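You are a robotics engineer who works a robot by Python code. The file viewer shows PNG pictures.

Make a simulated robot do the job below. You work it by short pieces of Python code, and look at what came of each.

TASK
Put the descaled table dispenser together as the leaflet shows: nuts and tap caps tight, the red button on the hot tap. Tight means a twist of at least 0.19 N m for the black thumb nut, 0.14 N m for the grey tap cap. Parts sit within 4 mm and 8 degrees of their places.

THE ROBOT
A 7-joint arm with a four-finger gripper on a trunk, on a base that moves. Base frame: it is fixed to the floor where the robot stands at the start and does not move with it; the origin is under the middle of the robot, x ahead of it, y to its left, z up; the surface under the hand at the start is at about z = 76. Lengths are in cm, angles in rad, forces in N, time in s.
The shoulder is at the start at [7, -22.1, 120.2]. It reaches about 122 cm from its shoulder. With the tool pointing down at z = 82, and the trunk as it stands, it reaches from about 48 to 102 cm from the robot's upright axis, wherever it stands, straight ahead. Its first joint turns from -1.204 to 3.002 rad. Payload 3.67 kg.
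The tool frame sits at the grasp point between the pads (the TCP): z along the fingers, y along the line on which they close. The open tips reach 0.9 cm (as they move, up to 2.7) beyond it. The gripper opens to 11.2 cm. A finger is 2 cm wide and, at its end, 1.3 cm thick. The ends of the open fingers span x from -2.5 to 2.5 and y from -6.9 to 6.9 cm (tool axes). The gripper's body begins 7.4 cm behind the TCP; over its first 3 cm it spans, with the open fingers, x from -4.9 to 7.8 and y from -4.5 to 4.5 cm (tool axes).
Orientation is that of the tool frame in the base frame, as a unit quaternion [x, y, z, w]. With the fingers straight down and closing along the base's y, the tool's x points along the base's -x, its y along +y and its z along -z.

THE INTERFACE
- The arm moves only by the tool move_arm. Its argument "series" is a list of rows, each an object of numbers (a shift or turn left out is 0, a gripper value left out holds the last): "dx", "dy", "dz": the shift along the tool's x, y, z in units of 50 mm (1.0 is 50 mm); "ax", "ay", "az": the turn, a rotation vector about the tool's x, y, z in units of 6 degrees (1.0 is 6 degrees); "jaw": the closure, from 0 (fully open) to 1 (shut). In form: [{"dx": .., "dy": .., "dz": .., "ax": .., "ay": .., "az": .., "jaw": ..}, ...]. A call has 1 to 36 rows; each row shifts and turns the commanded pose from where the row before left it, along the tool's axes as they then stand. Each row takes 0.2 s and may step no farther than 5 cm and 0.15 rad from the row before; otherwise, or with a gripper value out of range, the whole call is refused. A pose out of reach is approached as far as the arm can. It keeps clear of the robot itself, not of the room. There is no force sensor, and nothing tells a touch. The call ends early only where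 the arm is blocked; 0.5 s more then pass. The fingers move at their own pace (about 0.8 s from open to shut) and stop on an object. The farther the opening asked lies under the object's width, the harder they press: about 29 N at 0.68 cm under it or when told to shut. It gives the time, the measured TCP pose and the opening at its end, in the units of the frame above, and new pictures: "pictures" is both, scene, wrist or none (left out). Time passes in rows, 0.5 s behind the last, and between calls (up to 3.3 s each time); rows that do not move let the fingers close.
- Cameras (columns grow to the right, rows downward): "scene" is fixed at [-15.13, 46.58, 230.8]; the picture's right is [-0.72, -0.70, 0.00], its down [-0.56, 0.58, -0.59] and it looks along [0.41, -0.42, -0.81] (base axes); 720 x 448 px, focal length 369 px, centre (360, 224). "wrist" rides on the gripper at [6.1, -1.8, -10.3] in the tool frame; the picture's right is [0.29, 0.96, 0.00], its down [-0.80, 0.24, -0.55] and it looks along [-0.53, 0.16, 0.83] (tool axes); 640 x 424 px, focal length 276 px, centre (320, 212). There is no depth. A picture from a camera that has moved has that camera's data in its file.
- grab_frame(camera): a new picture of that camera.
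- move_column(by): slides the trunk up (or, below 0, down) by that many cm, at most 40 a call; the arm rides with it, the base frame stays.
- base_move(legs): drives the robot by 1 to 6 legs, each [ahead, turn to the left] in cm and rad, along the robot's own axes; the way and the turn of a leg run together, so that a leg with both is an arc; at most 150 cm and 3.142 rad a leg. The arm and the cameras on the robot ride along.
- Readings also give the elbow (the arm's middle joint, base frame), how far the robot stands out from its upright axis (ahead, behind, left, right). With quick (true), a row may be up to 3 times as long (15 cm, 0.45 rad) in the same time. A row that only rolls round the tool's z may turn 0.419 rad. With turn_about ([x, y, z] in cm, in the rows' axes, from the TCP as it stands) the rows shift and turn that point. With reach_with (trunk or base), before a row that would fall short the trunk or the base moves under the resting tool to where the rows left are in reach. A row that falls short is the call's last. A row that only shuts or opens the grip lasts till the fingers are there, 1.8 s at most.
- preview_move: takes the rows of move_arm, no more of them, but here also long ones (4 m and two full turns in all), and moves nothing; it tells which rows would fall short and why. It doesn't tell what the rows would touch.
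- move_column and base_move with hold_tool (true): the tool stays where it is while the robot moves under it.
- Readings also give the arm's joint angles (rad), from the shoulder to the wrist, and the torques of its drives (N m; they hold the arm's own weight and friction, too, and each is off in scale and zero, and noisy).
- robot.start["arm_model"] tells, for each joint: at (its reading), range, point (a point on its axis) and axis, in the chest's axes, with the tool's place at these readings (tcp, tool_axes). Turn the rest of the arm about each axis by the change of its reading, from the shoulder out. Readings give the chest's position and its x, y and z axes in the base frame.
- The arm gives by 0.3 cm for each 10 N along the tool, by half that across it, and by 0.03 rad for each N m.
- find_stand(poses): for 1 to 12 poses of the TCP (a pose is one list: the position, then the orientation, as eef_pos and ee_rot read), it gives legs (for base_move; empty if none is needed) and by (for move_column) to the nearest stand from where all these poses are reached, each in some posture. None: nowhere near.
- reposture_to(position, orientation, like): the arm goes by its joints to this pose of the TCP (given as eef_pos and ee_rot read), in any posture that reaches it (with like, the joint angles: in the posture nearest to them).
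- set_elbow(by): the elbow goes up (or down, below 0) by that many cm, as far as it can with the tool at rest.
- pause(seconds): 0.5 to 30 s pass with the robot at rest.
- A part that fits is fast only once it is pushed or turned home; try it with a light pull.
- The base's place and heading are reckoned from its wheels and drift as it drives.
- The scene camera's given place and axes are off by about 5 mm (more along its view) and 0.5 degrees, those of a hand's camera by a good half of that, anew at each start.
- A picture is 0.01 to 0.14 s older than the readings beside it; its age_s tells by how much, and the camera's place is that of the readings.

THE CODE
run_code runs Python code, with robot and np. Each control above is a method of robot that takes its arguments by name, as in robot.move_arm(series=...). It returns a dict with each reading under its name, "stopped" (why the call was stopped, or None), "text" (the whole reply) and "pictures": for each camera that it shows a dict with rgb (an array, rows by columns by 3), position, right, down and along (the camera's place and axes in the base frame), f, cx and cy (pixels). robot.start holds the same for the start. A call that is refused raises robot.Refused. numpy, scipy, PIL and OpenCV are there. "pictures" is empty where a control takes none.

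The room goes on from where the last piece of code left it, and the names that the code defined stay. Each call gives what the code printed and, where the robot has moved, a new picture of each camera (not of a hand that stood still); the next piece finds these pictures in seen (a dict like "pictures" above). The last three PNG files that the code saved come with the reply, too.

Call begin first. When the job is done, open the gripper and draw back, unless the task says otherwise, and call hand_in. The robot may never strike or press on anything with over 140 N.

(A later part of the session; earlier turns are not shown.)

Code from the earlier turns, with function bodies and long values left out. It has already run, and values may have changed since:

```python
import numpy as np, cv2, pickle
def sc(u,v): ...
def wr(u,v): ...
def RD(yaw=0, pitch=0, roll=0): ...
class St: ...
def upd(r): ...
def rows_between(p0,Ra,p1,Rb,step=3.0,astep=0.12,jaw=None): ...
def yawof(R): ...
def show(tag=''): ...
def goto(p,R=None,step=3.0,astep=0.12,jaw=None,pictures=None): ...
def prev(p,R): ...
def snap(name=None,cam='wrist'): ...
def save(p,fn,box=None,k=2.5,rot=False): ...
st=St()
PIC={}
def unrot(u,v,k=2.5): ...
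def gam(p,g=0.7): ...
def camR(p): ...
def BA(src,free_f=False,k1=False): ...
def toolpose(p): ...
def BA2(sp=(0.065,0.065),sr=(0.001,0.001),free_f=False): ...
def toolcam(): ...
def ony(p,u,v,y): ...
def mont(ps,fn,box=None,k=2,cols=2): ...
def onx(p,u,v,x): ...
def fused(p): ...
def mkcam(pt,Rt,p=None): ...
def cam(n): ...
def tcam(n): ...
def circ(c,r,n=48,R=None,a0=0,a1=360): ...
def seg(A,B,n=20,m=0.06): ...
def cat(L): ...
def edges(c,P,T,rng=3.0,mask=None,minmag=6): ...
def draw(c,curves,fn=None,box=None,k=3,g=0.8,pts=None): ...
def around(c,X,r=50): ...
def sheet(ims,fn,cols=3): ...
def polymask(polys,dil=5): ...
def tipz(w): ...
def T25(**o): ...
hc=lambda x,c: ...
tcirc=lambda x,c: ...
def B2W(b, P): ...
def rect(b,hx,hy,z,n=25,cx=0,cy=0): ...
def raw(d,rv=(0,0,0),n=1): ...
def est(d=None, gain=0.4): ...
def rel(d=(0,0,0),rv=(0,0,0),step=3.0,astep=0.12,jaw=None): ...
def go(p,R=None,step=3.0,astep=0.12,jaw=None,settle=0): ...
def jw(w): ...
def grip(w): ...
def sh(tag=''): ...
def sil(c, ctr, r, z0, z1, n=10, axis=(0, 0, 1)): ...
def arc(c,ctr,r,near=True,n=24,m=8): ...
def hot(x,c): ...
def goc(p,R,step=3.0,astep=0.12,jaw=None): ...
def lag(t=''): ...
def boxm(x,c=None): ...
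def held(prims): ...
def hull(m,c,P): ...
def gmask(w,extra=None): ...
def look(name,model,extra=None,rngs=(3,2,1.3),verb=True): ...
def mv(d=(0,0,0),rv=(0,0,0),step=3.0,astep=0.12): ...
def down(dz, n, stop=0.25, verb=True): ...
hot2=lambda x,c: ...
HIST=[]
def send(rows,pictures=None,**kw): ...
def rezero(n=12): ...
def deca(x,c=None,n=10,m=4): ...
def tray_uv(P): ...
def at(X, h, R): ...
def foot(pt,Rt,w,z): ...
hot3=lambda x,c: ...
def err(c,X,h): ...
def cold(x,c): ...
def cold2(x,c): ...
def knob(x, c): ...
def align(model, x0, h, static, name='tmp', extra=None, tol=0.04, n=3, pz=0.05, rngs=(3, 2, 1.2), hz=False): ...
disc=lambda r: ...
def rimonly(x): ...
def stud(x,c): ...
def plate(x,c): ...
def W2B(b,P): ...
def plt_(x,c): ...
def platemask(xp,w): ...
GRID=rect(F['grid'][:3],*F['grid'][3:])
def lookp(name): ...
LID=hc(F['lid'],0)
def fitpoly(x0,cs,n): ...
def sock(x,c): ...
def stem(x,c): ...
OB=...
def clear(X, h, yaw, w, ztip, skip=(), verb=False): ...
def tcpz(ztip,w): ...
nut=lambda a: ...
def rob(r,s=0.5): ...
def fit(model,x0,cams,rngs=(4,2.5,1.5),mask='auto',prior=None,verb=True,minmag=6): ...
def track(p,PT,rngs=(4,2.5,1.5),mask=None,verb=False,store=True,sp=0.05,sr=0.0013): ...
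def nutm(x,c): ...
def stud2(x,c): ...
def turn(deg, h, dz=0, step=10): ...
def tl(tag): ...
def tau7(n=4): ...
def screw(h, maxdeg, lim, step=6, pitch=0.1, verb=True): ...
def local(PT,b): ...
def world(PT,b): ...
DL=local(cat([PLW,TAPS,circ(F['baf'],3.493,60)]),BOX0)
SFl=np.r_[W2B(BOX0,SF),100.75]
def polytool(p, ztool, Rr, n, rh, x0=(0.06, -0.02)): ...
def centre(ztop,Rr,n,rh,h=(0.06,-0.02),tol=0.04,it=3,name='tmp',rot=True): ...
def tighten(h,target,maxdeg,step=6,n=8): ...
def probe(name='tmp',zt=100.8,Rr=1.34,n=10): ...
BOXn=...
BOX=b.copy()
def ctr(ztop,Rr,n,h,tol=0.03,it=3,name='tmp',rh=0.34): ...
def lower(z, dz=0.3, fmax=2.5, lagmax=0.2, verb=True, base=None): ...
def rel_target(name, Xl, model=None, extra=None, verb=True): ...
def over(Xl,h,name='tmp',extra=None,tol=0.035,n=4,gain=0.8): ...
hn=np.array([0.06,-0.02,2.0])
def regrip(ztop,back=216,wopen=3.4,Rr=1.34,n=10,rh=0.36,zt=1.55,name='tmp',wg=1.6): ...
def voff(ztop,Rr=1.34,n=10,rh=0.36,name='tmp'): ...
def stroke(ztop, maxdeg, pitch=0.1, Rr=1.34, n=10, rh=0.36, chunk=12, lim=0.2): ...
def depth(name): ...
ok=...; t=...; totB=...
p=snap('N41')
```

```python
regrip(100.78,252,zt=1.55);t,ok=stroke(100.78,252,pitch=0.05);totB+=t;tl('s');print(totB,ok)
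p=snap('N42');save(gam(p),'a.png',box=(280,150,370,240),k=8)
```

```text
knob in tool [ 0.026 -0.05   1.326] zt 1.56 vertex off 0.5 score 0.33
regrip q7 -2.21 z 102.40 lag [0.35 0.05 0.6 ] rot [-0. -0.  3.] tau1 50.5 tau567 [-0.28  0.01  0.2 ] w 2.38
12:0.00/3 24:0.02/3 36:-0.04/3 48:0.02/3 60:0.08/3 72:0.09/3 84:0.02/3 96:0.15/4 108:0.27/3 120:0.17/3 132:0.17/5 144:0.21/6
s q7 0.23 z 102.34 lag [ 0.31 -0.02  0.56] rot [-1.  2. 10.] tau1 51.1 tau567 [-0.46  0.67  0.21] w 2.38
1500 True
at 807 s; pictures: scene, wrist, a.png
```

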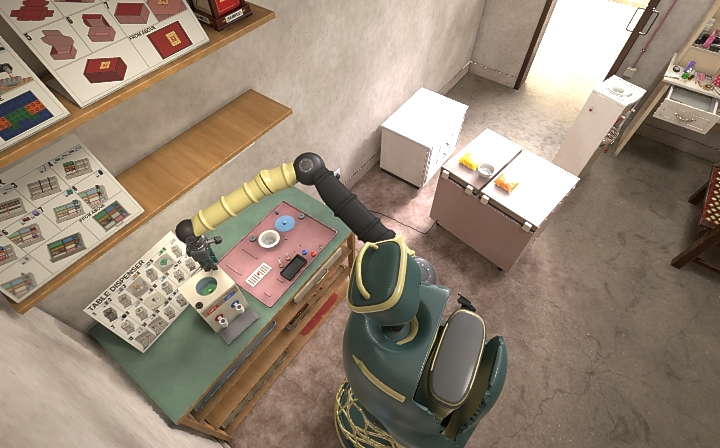

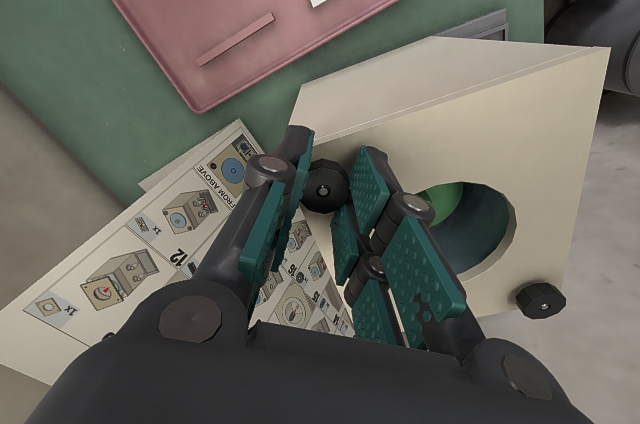

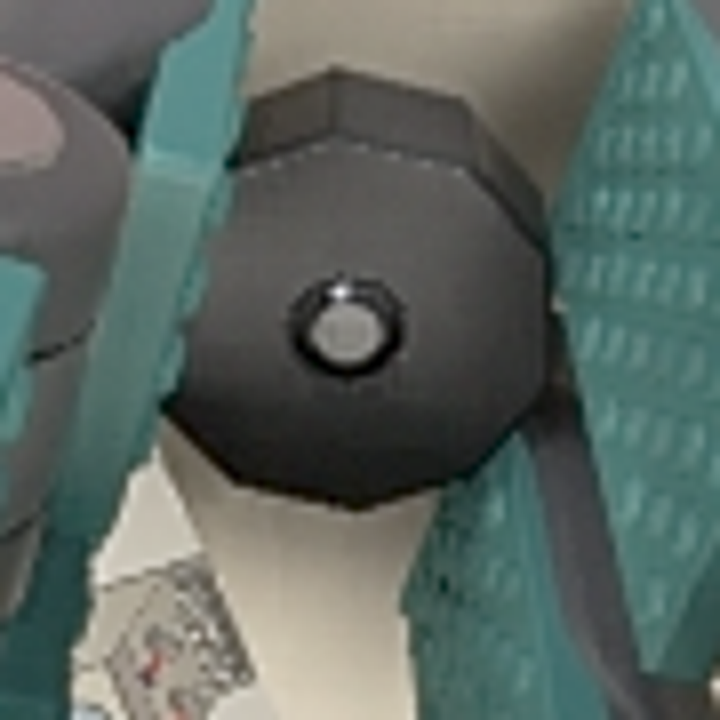

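```python
def finish(ztop,maxdeg,Rr=1.34,n=10,rh=0.36,slipstop=14,tstop=0.5):
    global BOXn
    per=360/n;d0,_,_=voff(ztop,Rr,n,rh);sl=0;t=0;y0=None
    while t<maxdeg and st.q[6]<2.7:
        turn(6,hn,step=6);t+=6;v=[st.tau[6]]
        for k in range(3): send([dict()]);v.append(st.tau[6])
        d,x,s_=voff(ztop,Rr,n,rh);sl+=-((d-d0+per/2)%per-per/2);d0=d
        c=cam('tmp');BOXn=fit(lambda x,c: world(DL,x),BOXn,[c],rngs=(6,4,2,1.2),verb=False)
        if y0 is None: y0=BOXn[2]
        print(t,'tau7',np.round(v,2),'mean %.2f'%np.mean(v),'slip %.0f'%sl,'w',st.w,'box',BOXn,'inl %.2f'%st.inl)
        if sl>slipstop or np.mean(v)>tstop or abs(BOXn[2]-y0)>0.07: break
    return t
BOXn=BOX.copy();totB+=finish(100.78,130);tl('e')
```

```text
6 tau7 [0.16 0.2  0.22 0.13] mean 0.18 slip -2 w 2.38 box [74.397 42.335  0.037] inl 0.96
12 tau7 [0.36 0.31 0.11 0.07] mean 0.21 slip -0 w 2.38 box [74.392 42.376  0.038] inl 0.96
18 tau7 [0.32 0.17 0.3  0.14] mean 0.23 slip -0 w 2.38 box [74.467 42.316  0.04 ] inl 0.79
24 tau7 [ 0.24  0.19 -0.07  0.12] mean 0.12 slip 0 w 2.38 box [74.381 42.32   0.04 ] inl 0.89
30 tau7 [0.39 0.2  0.18 0.12] mean 0.22 slip 0 w 2.38 box [74.439 42.368  0.042] inl 0.83
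36 tau7 [0.25 0.16 0.1  0.06] mean 0.14 slip 0 w 2.38 box [74.408 42.384  0.051] inl 0.85
42 tau7 [0.35 0.18 0.13 0.27] mean 0.23 slip 1 w 2.38 box [74.434 42.335  0.049] inl 0.85
48 tau7 [0.35 0.17 0.22 0.2 ] mean 0.23 slip 1 w 2.38 box [74.432 42.387  0.05 ] inl 0.83
54 tau7 [0.34 0.2  0.25 0.04] mean 0.21 slip 1 w 2.38 box [74.476 42.35   0.042] inl 0.77
60 tau7 [0.4  0.3  0.27 0.11] mean 0.27 slip 2 w 2.38 box [74.404 42.429  0.037] inl 0.68
66 tau7 [0.43 0.3  0.24 0.14] mean 0.28 slip 1 w 2.38 box [74.459 42.373  0.041] inl 0.83
72 tau7 [0.42 0.32 0.24 0.14] mean 0.28 slip 2 w 2.38 box [74.446 42.336  0.041] inl 0.81
78 tau7 [0.5  0.31 0.33 0.33] mean 0.37 slip 3 w 2.38 box [74.454 42.374  0.041] inl 0.77
84 tau7 [0.54 0.28 0.33 0.25] mean 0.35 slip -0 w 2.38 box [74.419 42.371  0.04 ] inl 0.79
90 tau7 [0.23 0.37 0.17 0.24] mean 0.25 slip 2 w 2.44 box [74.493 42.37   0.036] inl 0.72
96 tau7 [0.46 0.27 0.19 0.16] mean 0.27 slip 4 w 2.44 box [74.445 42.38   0.038] inl 0.62
102 tau7 [0.4  0.36 0.4  0.14] mean 0.33 slip 4 w 2.44 box [74.467 42.335  0.038] inl 0.78
108 tau7 [0.33 0.12 0.22 0.2 ] mean 0.22 slip 9 w 2.45 box [74.456 42.385  0.039] inl 0.67
114 tau7 [0.3  0.15 0.27 0.22] mean 0.23 slip 15 w 2.38 box [74.429 42.428  0.036] inl 0.78
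e q7 2.09 z 102.26 lag [0.33 0.08 0.48] rot [4. 7. 5.] tau1 49.2 tau567 [-0.99 -0.2   0.22] w 2.38
at 835 s; pictures: scene, wrist
```

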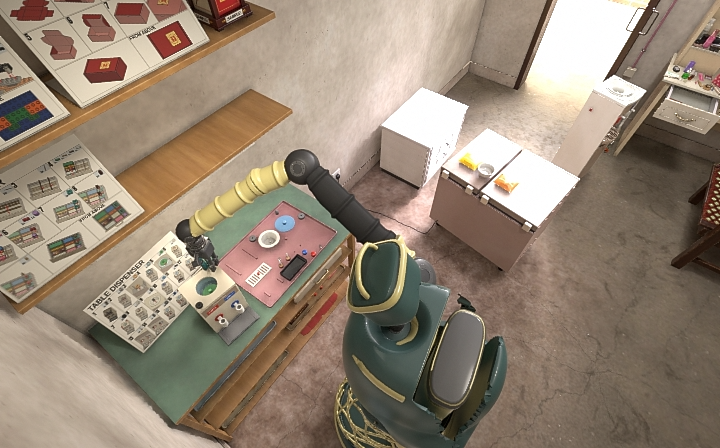

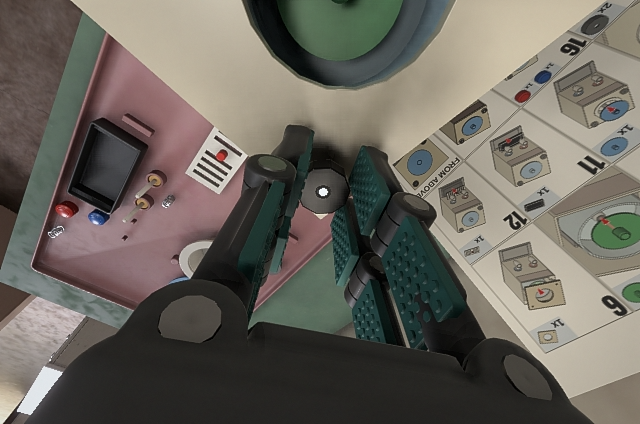

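```python
regrip(100.76,123,zt=1.55);totB+=finish(100.76,60,slipstop=12);tl('e')
```

```text
knob in tool [ 0.123 -0.003  1.352] zt 1.58 vertex off -4.2 score 0.18
  knob in tool [0.054 0.063 1.362] zt 1.64 vertex off 0.2 score 0.19
  knob in tool [ 0.009 -0.021  1.36 ] zt 1.68 vertex off -0.7 score 0.19
regrip q7 0.02 z 102.41 lag [ 0.4  -0.13  0.59] rot [2. 1. 1.] tau1 48.7 tau567 [ 0.02 -0.01  0.06] w 2.35
6 tau7 [0.34 0.43 0.3  0.26] mean 0.33 slip 5 w 2.41 box [74.429 42.296  0.04 ] inl 0.92
12 tau7 [0.45 0.34 0.25 0.15] mean 0.30 slip 10 w 2.44 box [74.415 42.305  0.039] inl 0.93
18 tau7 [-0.12  0.02  0.18  0.2 ] mean 0.07 slip 13 w 2.44 box [74.403 42.358  0.039] inl 0.93
e q7 0.32 z 102.39 lag [ 0.37 -0.14  0.57] rot [ 1.  3. -0.] tau1 49.2 tau567 [-0.07 -0.12  0.2 ] w 2.44
at 845 s; pictures: scene, wrist
```

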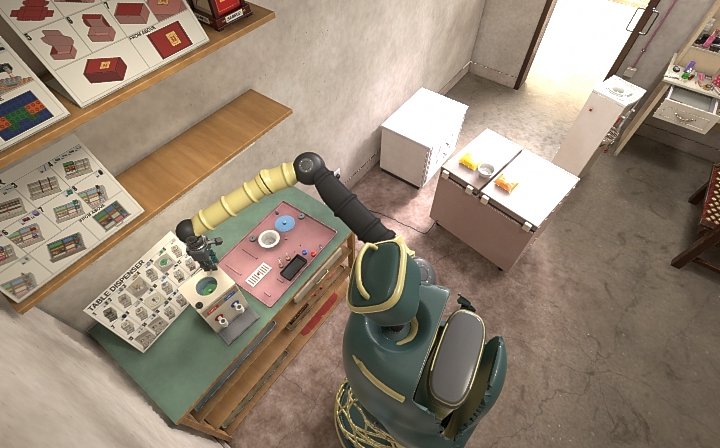

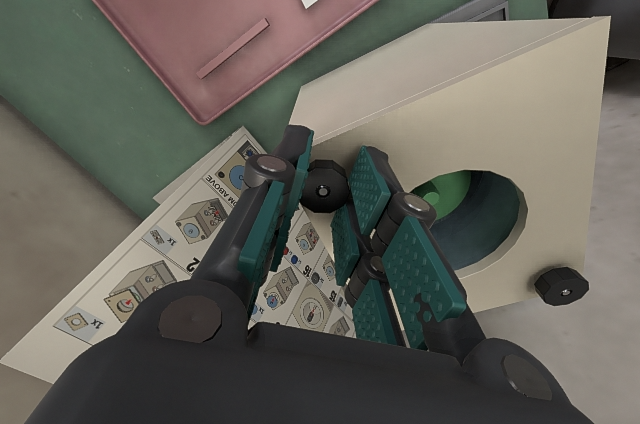

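```python
grip(3.5);mv([0,0,3.5])
off=st.p-st.cp;BOX=BOXn.copy()
SF=B2W(BOX,[list(SFl)]);print(SF,off)
goc(np.array([SF[0],SF[1],105.9])-off,RD(90));
goc(np.array([SF[0],SF[1],104.0])-off,RD(90));
p,x,m=centre(100.8,1.34,10,0.36,tol=0.08)
mv([0,0,102.35-st.p[2]]);p,x,m=centre(100.8,1.34,10,0.36,tol=0.05)
grip(2.8);grip(1.6);tl('g')
finish(100.8,60,slipstop=12);tl('e')
```

```text
[ 68.547  48.746 100.75 ] [ 0.467 -0.036  0.577]
  knob in tool [ 0.133 -0.2    1.352] zt 3.20 vertex off 9.3 score 0.17
  knob in tool [ 0.09  -0.007  1.353] zt 3.18 vertex off 0.1 score 0.28
  knob in tool [ 0.082 -0.102  1.347] zt 1.56 vertex off 0.6 score 0.35
  knob in tool [0.07  0.02  1.353] zt 1.54 vertex off 0.1 score 0.27
g q7 0.05 z 102.30 lag [0.39 0.06 0.57] rot [-3.  0.  2.] tau1 48.1 tau567 [-0.48 -0.25  0.1 ] w 2.36
6 tau7 [0.39 0.49 0.35 0.22] mean 0.36 slip 6 w 2.4 box [74.474 42.312  0.035] inl 0.90
12 tau7 [0.57 0.59 0.51 0.65] mean 0.58 slip 12 w 2.49 box [74.476 42.335  0.037] inl 0.90
e q7 0.24 z 102.29 lag [0.38 0.04 0.56] rot [-2.  3. 15.] tau1 48.1 tau567 [-0.29 -0.21  0.65] w 2.49
at 855 s; pictures: scene, wrist
```

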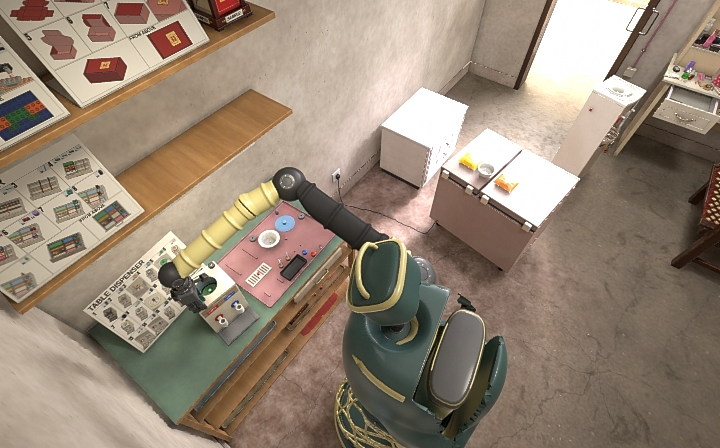

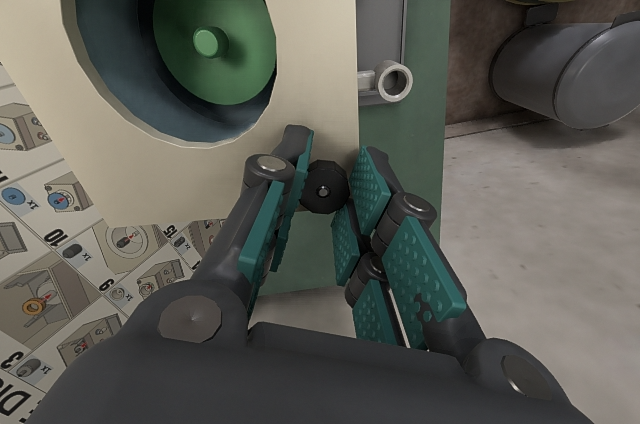

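```python
grip(3.6);mv([0,0,5]);
for n in ['L0','L1','L2','L3','L4']: print(n,np.round(PIC[n]['position'],1),np.round(PIC[n]['along'],2))
save(gam(PIC['L2']),'a.png',box=(0,0,640,424),k=2,rot=True)
save(gam(PIC['L3']),'b.png',box=(0,0,640,424),k=2,rot=True)
save(gam(PIC['L4']),'c.png',box=(0,0,640,424),k=2,rot=True)
```

```text
L0 [ 64.   59.7 118.8] [ 0.84  0.03 -0.54]
L1 [ 69.7  63.7 110.6] [ 0.85  0.03 -0.52]
L2 [ 76.5  64.6 108.2] [ 0.82  0.03 -0.57]
L3 [ 82.2  46.7 112.4] [ 0.74  0.04 -0.67]
L4 [69.3 66.4 97.4] [ 0.75  0.05 -0.66]
at 857 s; pictures: scene, wrist, a.png, b.png, c.png
```

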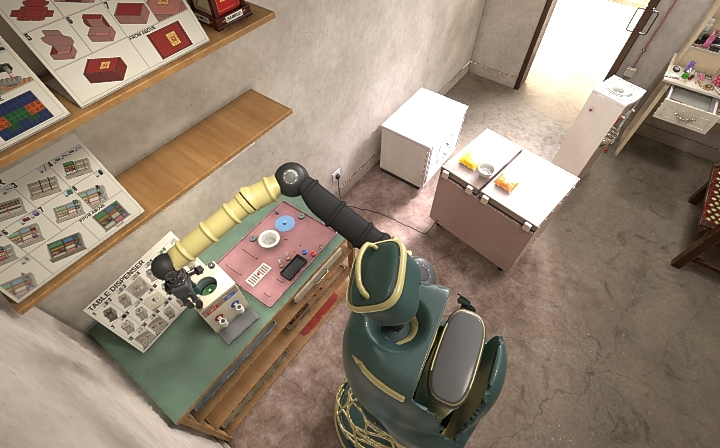

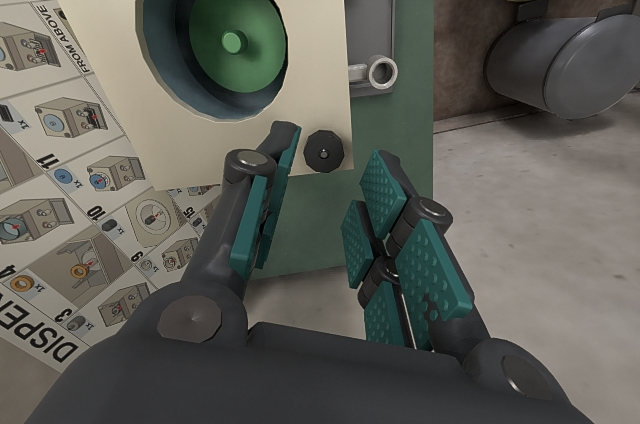

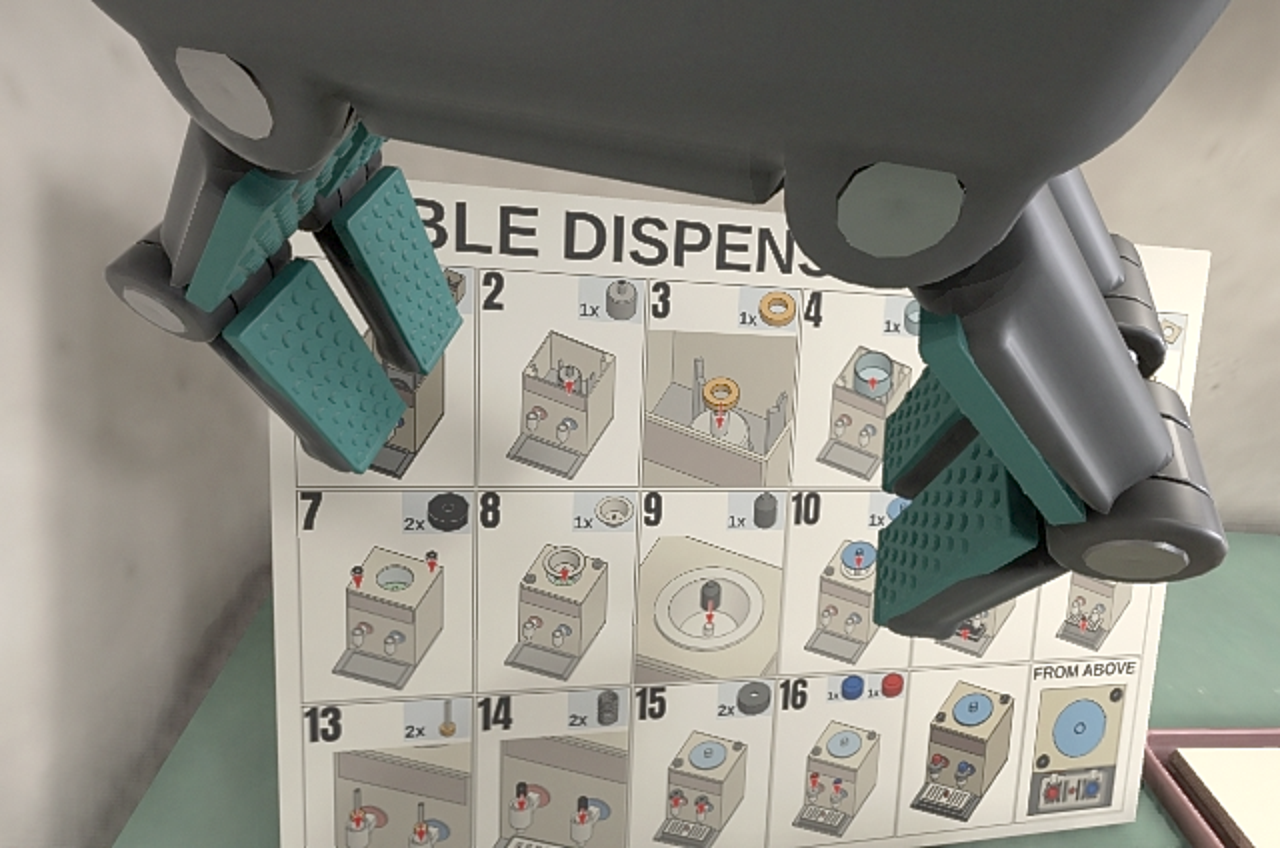

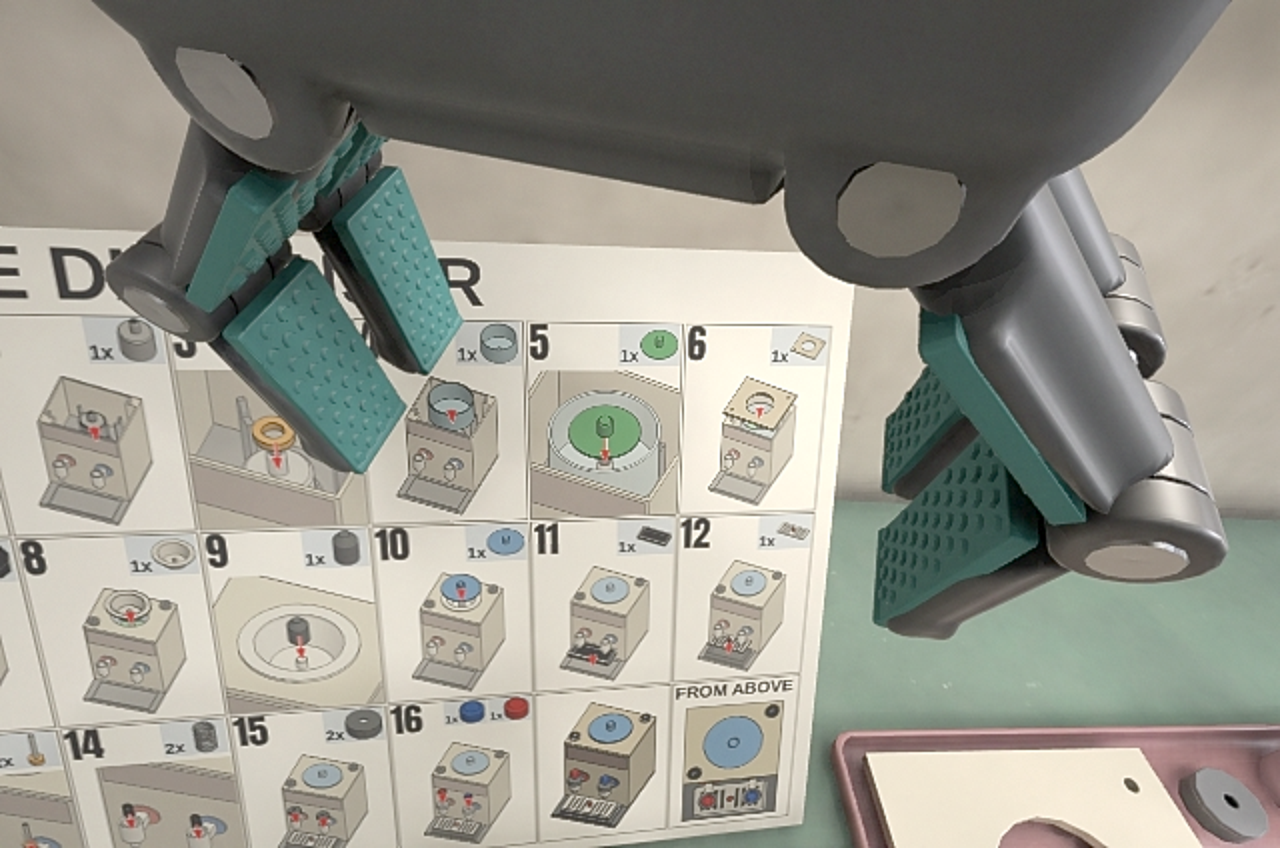

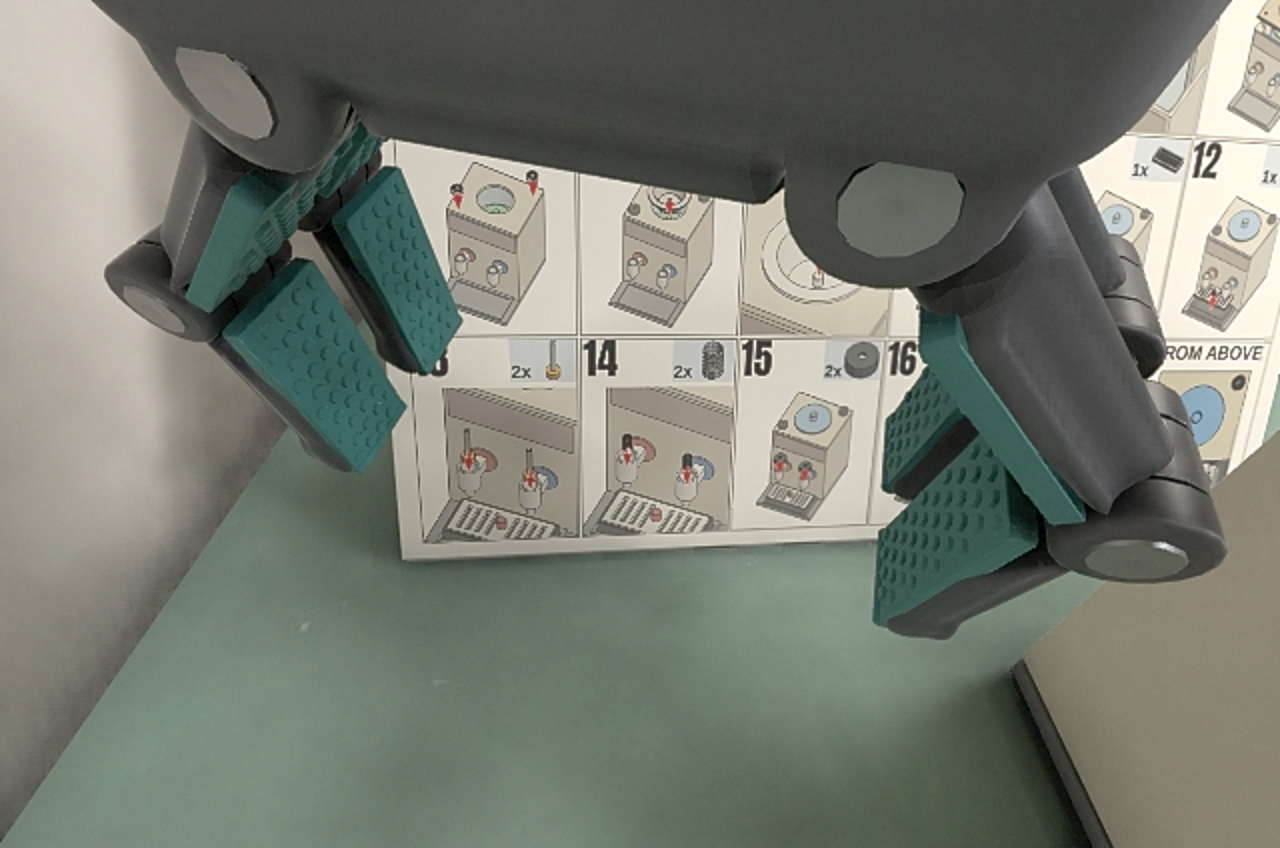

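```python
print({n:PIC[n]['w'] for n in PIC if n[0] in 'CP'})
mont([gam(PIC[n]) for n in ['C3','C5','P5','P7']],'a.png',k=1)
rezero(6)
goc(np.array([72,30,110.]),RD(20));goc(np.array([80,14,102.]),RD(8));grip(11.2)
goc(np.array([88.5,6,90.]),RD(8));tl('x');p=snap('K0')
goc(np.array([85.5,8,87.]),RD(8,pitch=25));tl('x');p=snap('K1');save(gam(p),'b.png',box=(120,20,520,300),k=2.5)
```

```text
{'C0': 11.17, 'C1': 11.17, 'C2': 11.17, 'C3': 10.88, 'C4': 10.88, 'C5': 10.88, 'C6': 10.88, 'C7': 11.19, 'P0': 11.16, 'P1': 11.16, 'P2': 6.24, 'P3': 6.24, 'P4': 4.96, 'P5': 4.96, 'P6': 4.96, 'P7': 4.96, 'P8': 4.96, 'P9': 4.96, 'P10': 11.18}
rezero [0.377 0.042 0.557] [-0.604  4.431 16.186]
x q7 0.78 z 90.25 lag [-0.6  -0.27  0.25] rot [  2.  -2. -14.] tau1 43.6 tau567 [0.01 0.05 0.05] w 11.17
x q7 1.49 z 87.02 lag [-0.63 -0.28  0.02] rot [ -2.  -6. -19.] tau1 39.9 tau567 [-0.44 -0.06  0.  ] w 11.17
at 865 s; pictures: scene, wrist, a.png, b.png
```

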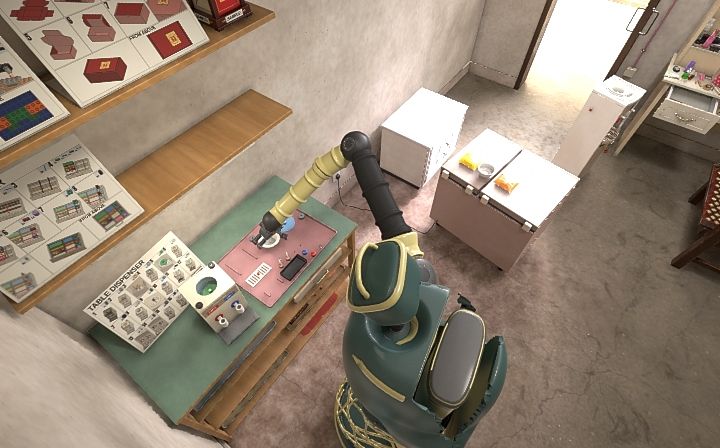

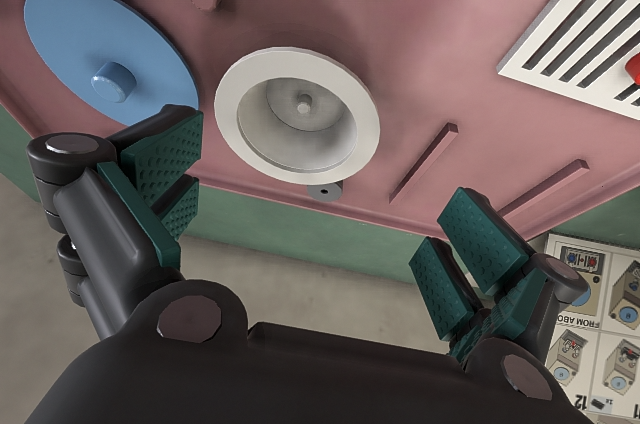

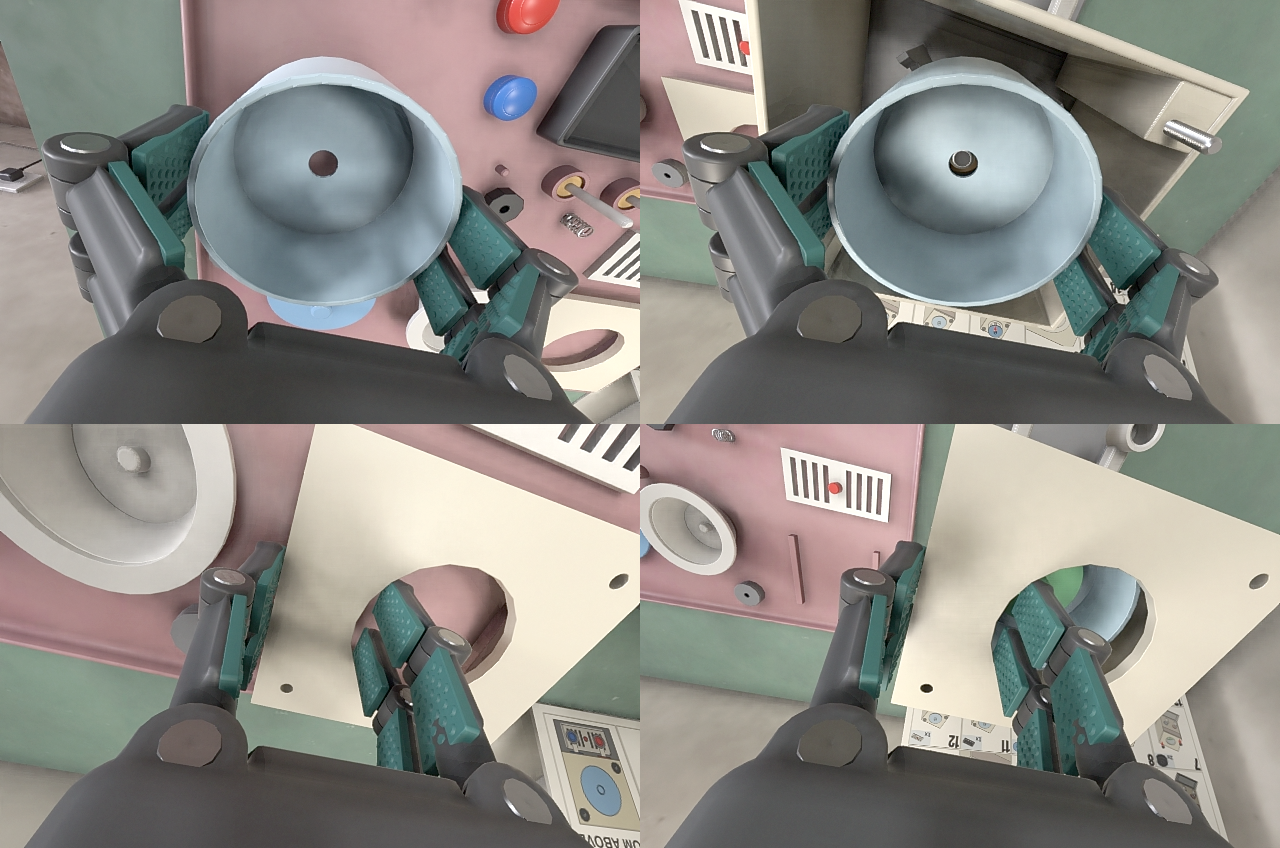

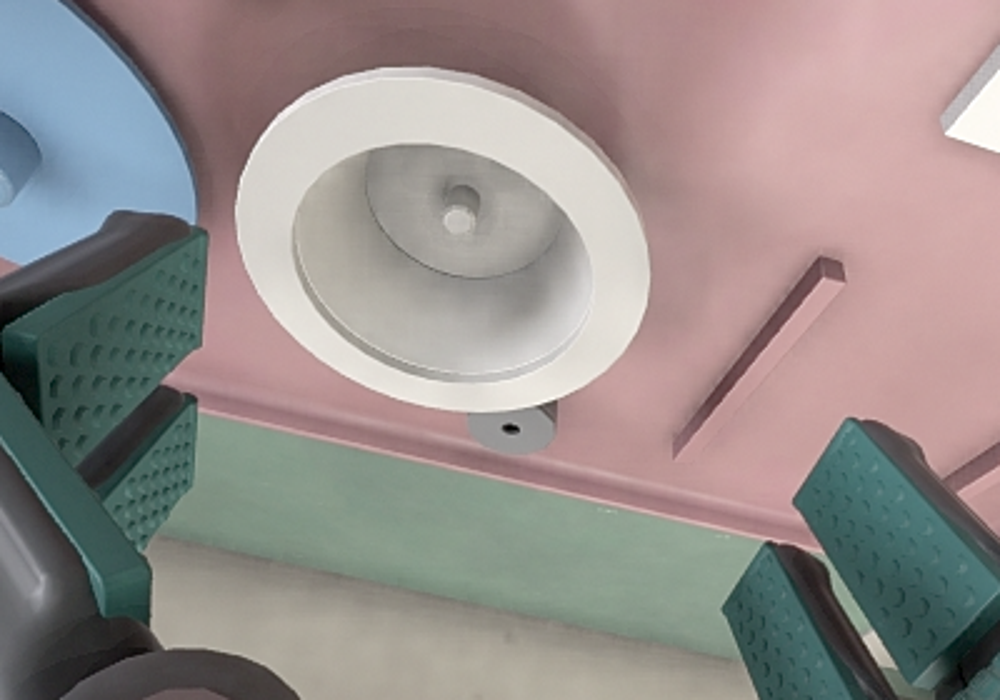

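```python
def rez():
    HIST.clear()
    for d in([0.3,0.3,0.3],[-0.3,-0.3,-0.3],[0.3,-0.3,0.3],[-0.3,0.3,-0.3],[-0.3,-0.3,0.3],[0.3,0.3,-0.3]): mv(d,rv=np.array(d)*0.03)
    rezero(6)
goc(np.array([88.,6,90.]),RD(8));rez();goc(np.array([88.,6,88.]),RD(0));tl('x');snap('K2')
cs=[cam(n) for n in('K0','K1','K2')]
def cupm(x,c): return cat([circ(x[:3],x[3],60),circ(x[:3],x[4],50),arc(c,[x[0],x[1],x[5]],x[4],False,20)])
x=fit(cupm,[87.7,6.08,80.41,5.21,3.83,80.0],cs,rngs=(3,2,1.2))
def cupb(y,c): return cat([arc(c,y[:3],y[3],False,20),circ([y[0],y[1],y[4]],y[5],12)])
y=fit(cupb,[87.7,6.08,76.85,2.6,77.7,0.4],cs,rngs=(4,3,2,1.2),minmag=3)
sheet([draw(c,[cupm(x,c),cupb(y,c)],box=around(c,x[:3],110),k=2.5) for c in cs],'a.png')
```

```text
rezero [-0.645 -0.395  0.055] [ -1.856  -4.079 -16.051]
x q7 0.89 z 88.00 lag [-0.03  0.01  0.  ] rot [-0.  4.  2.] tau1 44.9 tau567 [-0.06 -0.03 -0.02] w 11.17
fit [87.767  6.119 80.183  5.257  3.884 79.829] n 389 med 0.21 inl 0.80
fit [87.721  6.145 76.694  2.83  77.695  0.424] n 96 med 0.24 inl 0.83
at 870 s; pictures: scene, wrist, a.png
```

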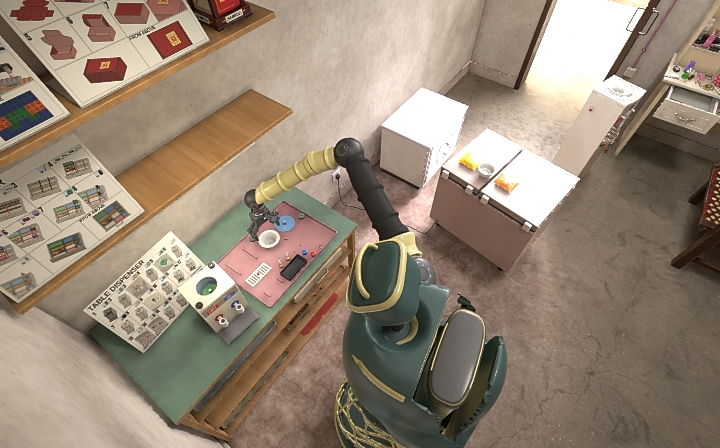

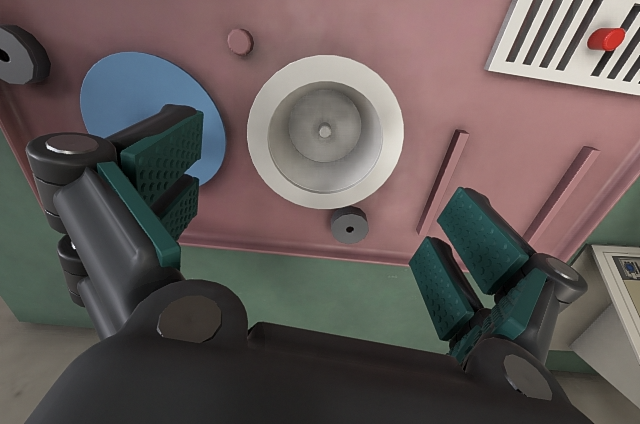

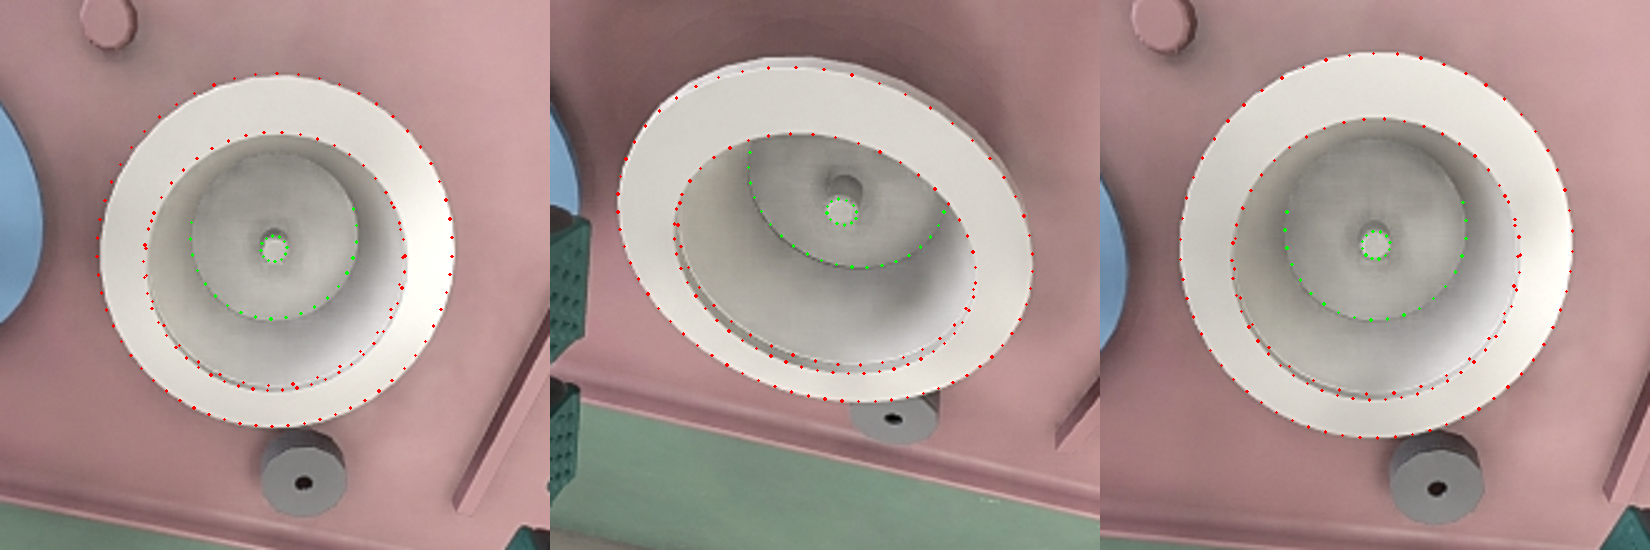

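```python
R=RD(-10);goc(np.array([87.75,6.1,83.]),R)
def ctrc(ztop,rs,h,tol=0.04,it=3,name='tmp',rngs=(5,3,2,1.2),pz=0.15):
    # centre concentric level circles (radii known) on the tool point h; returns the fit in the tool frame
    for i in range(it+1):
        p=snap(name);zt=fused(p)[0][2]-ztop
        m=lambda x,c=None: cat([circ(x[:3],r,60) for r in rs])
        x=fit(m,[h[0],h[1],zt],[tcam(p)],prior=np.array([1,1,pz]),rngs=rngs,verb=False,minmag=4)
        e=st.cR.apply([x[0]-h[0],x[1]-h[1],0]);print('  in tool',x,'zt %.2f'%zt,'inl %.2f'%st.inl)
        if np.abs(e).max()<tol or i==it: break
        mv([e[0]*0.85,e[1]*0.85,0])
    return p,x,m
p,x,m=ctrc(80.35,(5.22,3.84),(0.06,-0.02))
mv([0,0,-(x[2]-0.5)]);tl('low')
p,x,m=ctrc(80.35,(5.22,3.84),(0.06,-0.02),name='K3')
draw(tcam(p),[m(x)],'a.png',box=(100,40,540,340),k=2.4)
```

```text
in tool [ 0.145 -0.069  2.533] zt 2.61 inl 0.93
  in tool [ 0.    -0.038  2.648] zt 2.68 inl 0.89
  in tool [ 0.03  -0.035  2.63 ] zt 2.65 inl 0.92
low q7 1.06 z 80.82 lag [ 0.16 -0.06 -0.05] rot [ 6.  1. -2.] tau1 46.0 tau567 [-0.06  0.01  0.09] w 11.17
  in tool [0.101 0.068 0.413] zt 0.47 inl 0.87
  in tool [ 0.043 -0.039  0.489] zt 0.55 inl 0.83
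at 873 s; pictures: scene, wrist, a.png
```

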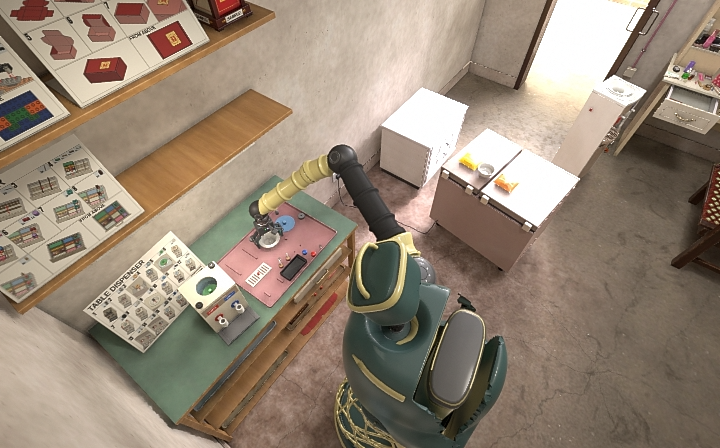

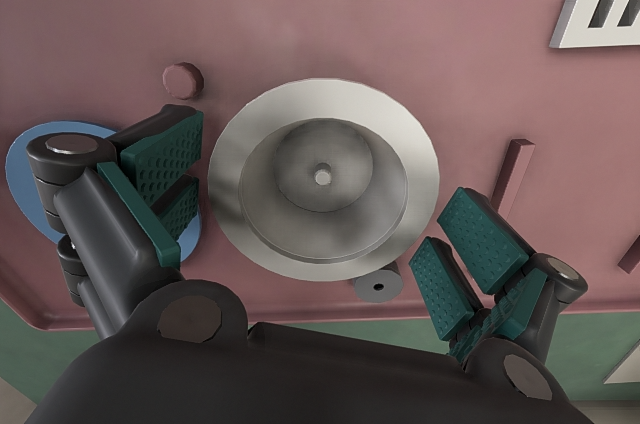

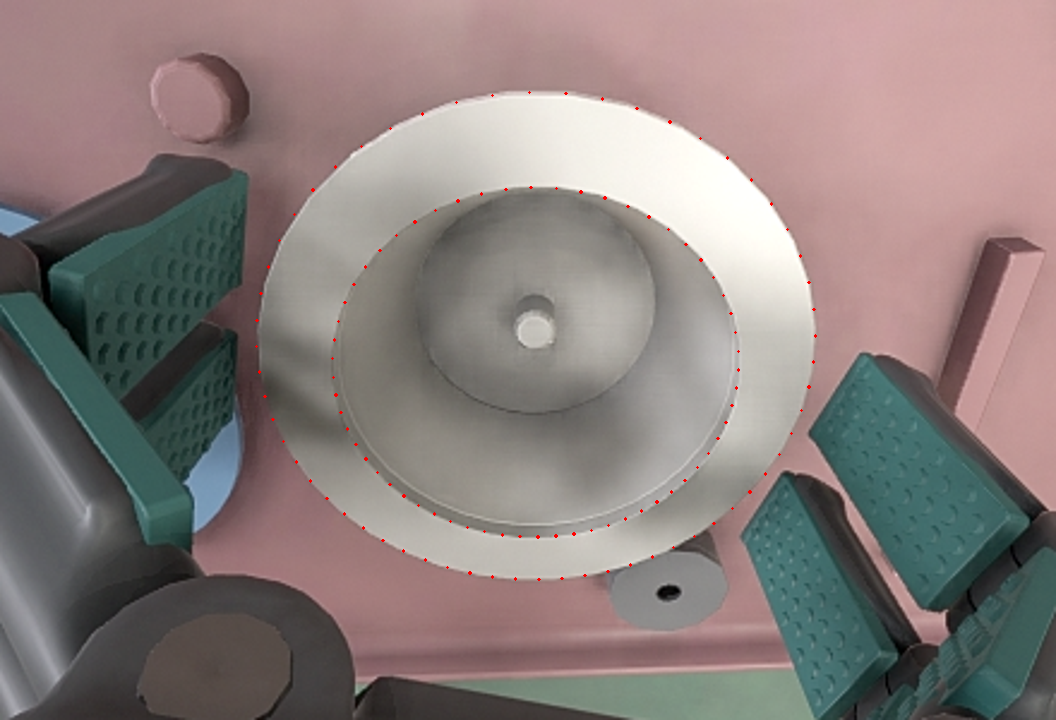

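```python
mv([0,0,-0.08]);grip(10.5);print(st.w);grip(9.8);tl('g')
mv([0,0,0.5]);mv([0,0,1.5]);tl('lift')
p=snap('K4');HM=held([('c',0,5.22,60),('c',0,3.84,60)])
hx=fit(HM,[0.06,-0.02,0.42,0,0],[tcam(p)],rngs=(5,3,2,1.2),minmag=4)
draw(tcam(p),[HM(hx,tcam(p))],'a.png',box=(100,40,540,340),k=2.4)
```

```text
10.5
g q7 1.06 z 80.86 lag [ 0.18 -0.04  0.07] rot [ 8.  1. -2.] tau1 44.0 tau567 [ 0.01 -0.14 -0.04] w 10.19
lift q7 1.06 z 82.73 lag [ 0.13  0.09 -0.06] rot [ 8. -1. -2.] tau1 45.5 tau567 [ 0.09 -0.04 -0.04] w 10.19
fit [ 0.055 -0.042  0.476  0.002 -0.002] n 95 med 0.22 inl 0.82
at 876 s; pictures: scene, wrist, a.png
```

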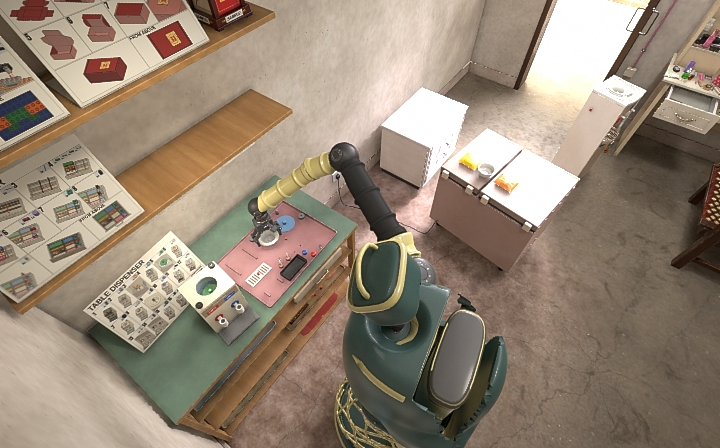

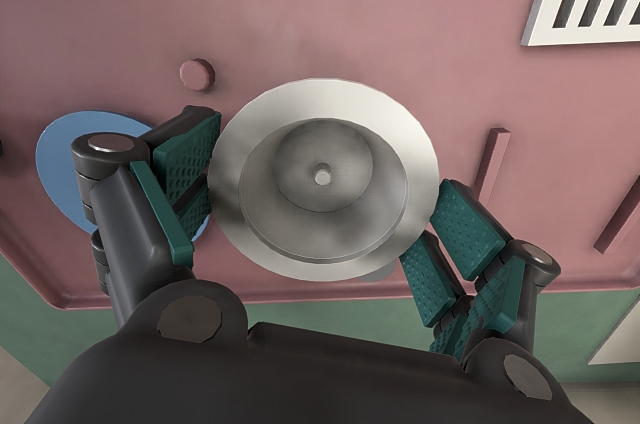

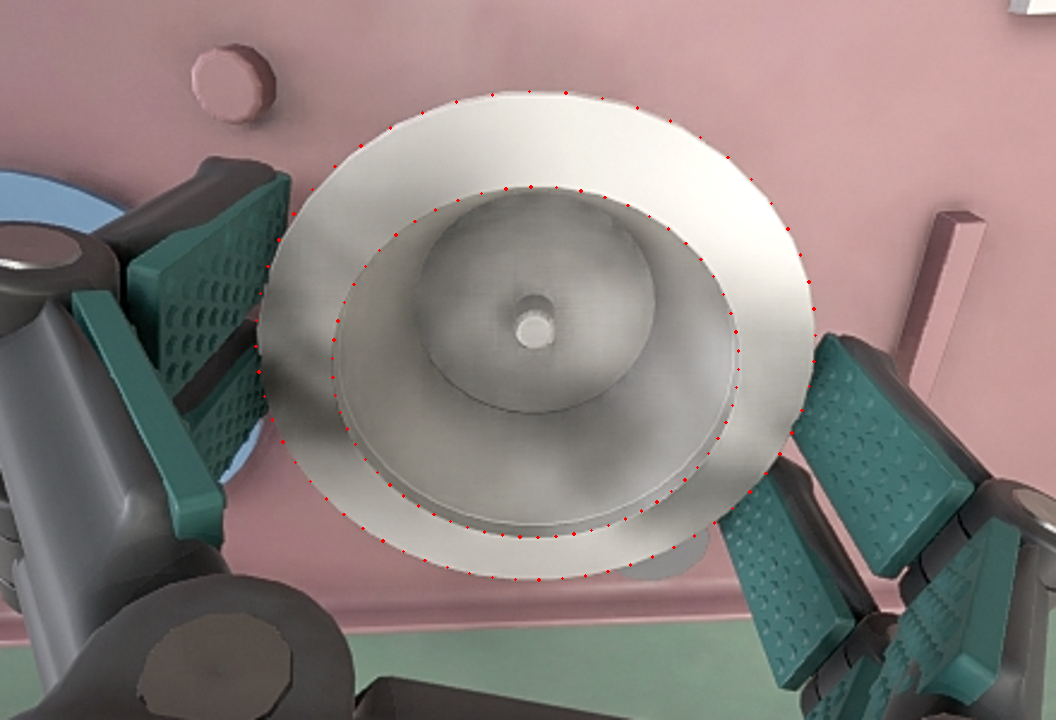

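```python
FIX=cat([GRID,LID]);OB.pop('cup',None);OB.pop('nutB',None)
CUPH=np.array([[0.06+r*np.cos(a),-0.04+r*np.sin(a),z] for a in np.linspace(0,6.28,24) for r,z in((5.3,0.45),(5.3,0.9),(3.2,4.3))])
goc(np.array([82,8,96.]),R,step=2.5);goc(np.array([76,14,108.]),R,step=2.5);goc(np.array([74.4,42.3,107.]),R,step=2.5)
hC=np.array([0.055,-0.042,0.86])
c,b,e=over([0,0,99.38],hC,'K5',CUPH,tol=0.05)
draw(c,[world(DL,b),FIX],'a.png',box=(0,0,640,424),k=1.6)
```

```text
box [74.475 42.303  0.037] inl 0.88 target-held [ 0.111  0.072 -6.989] tilt [-0.002  0.003]
  box [74.461 42.387  0.037] inl 0.96 target-held [-0.046  0.029 -6.983] tilt [-0.003  0.002]
at 884 s; pictures: scene, wrist, a.png
```

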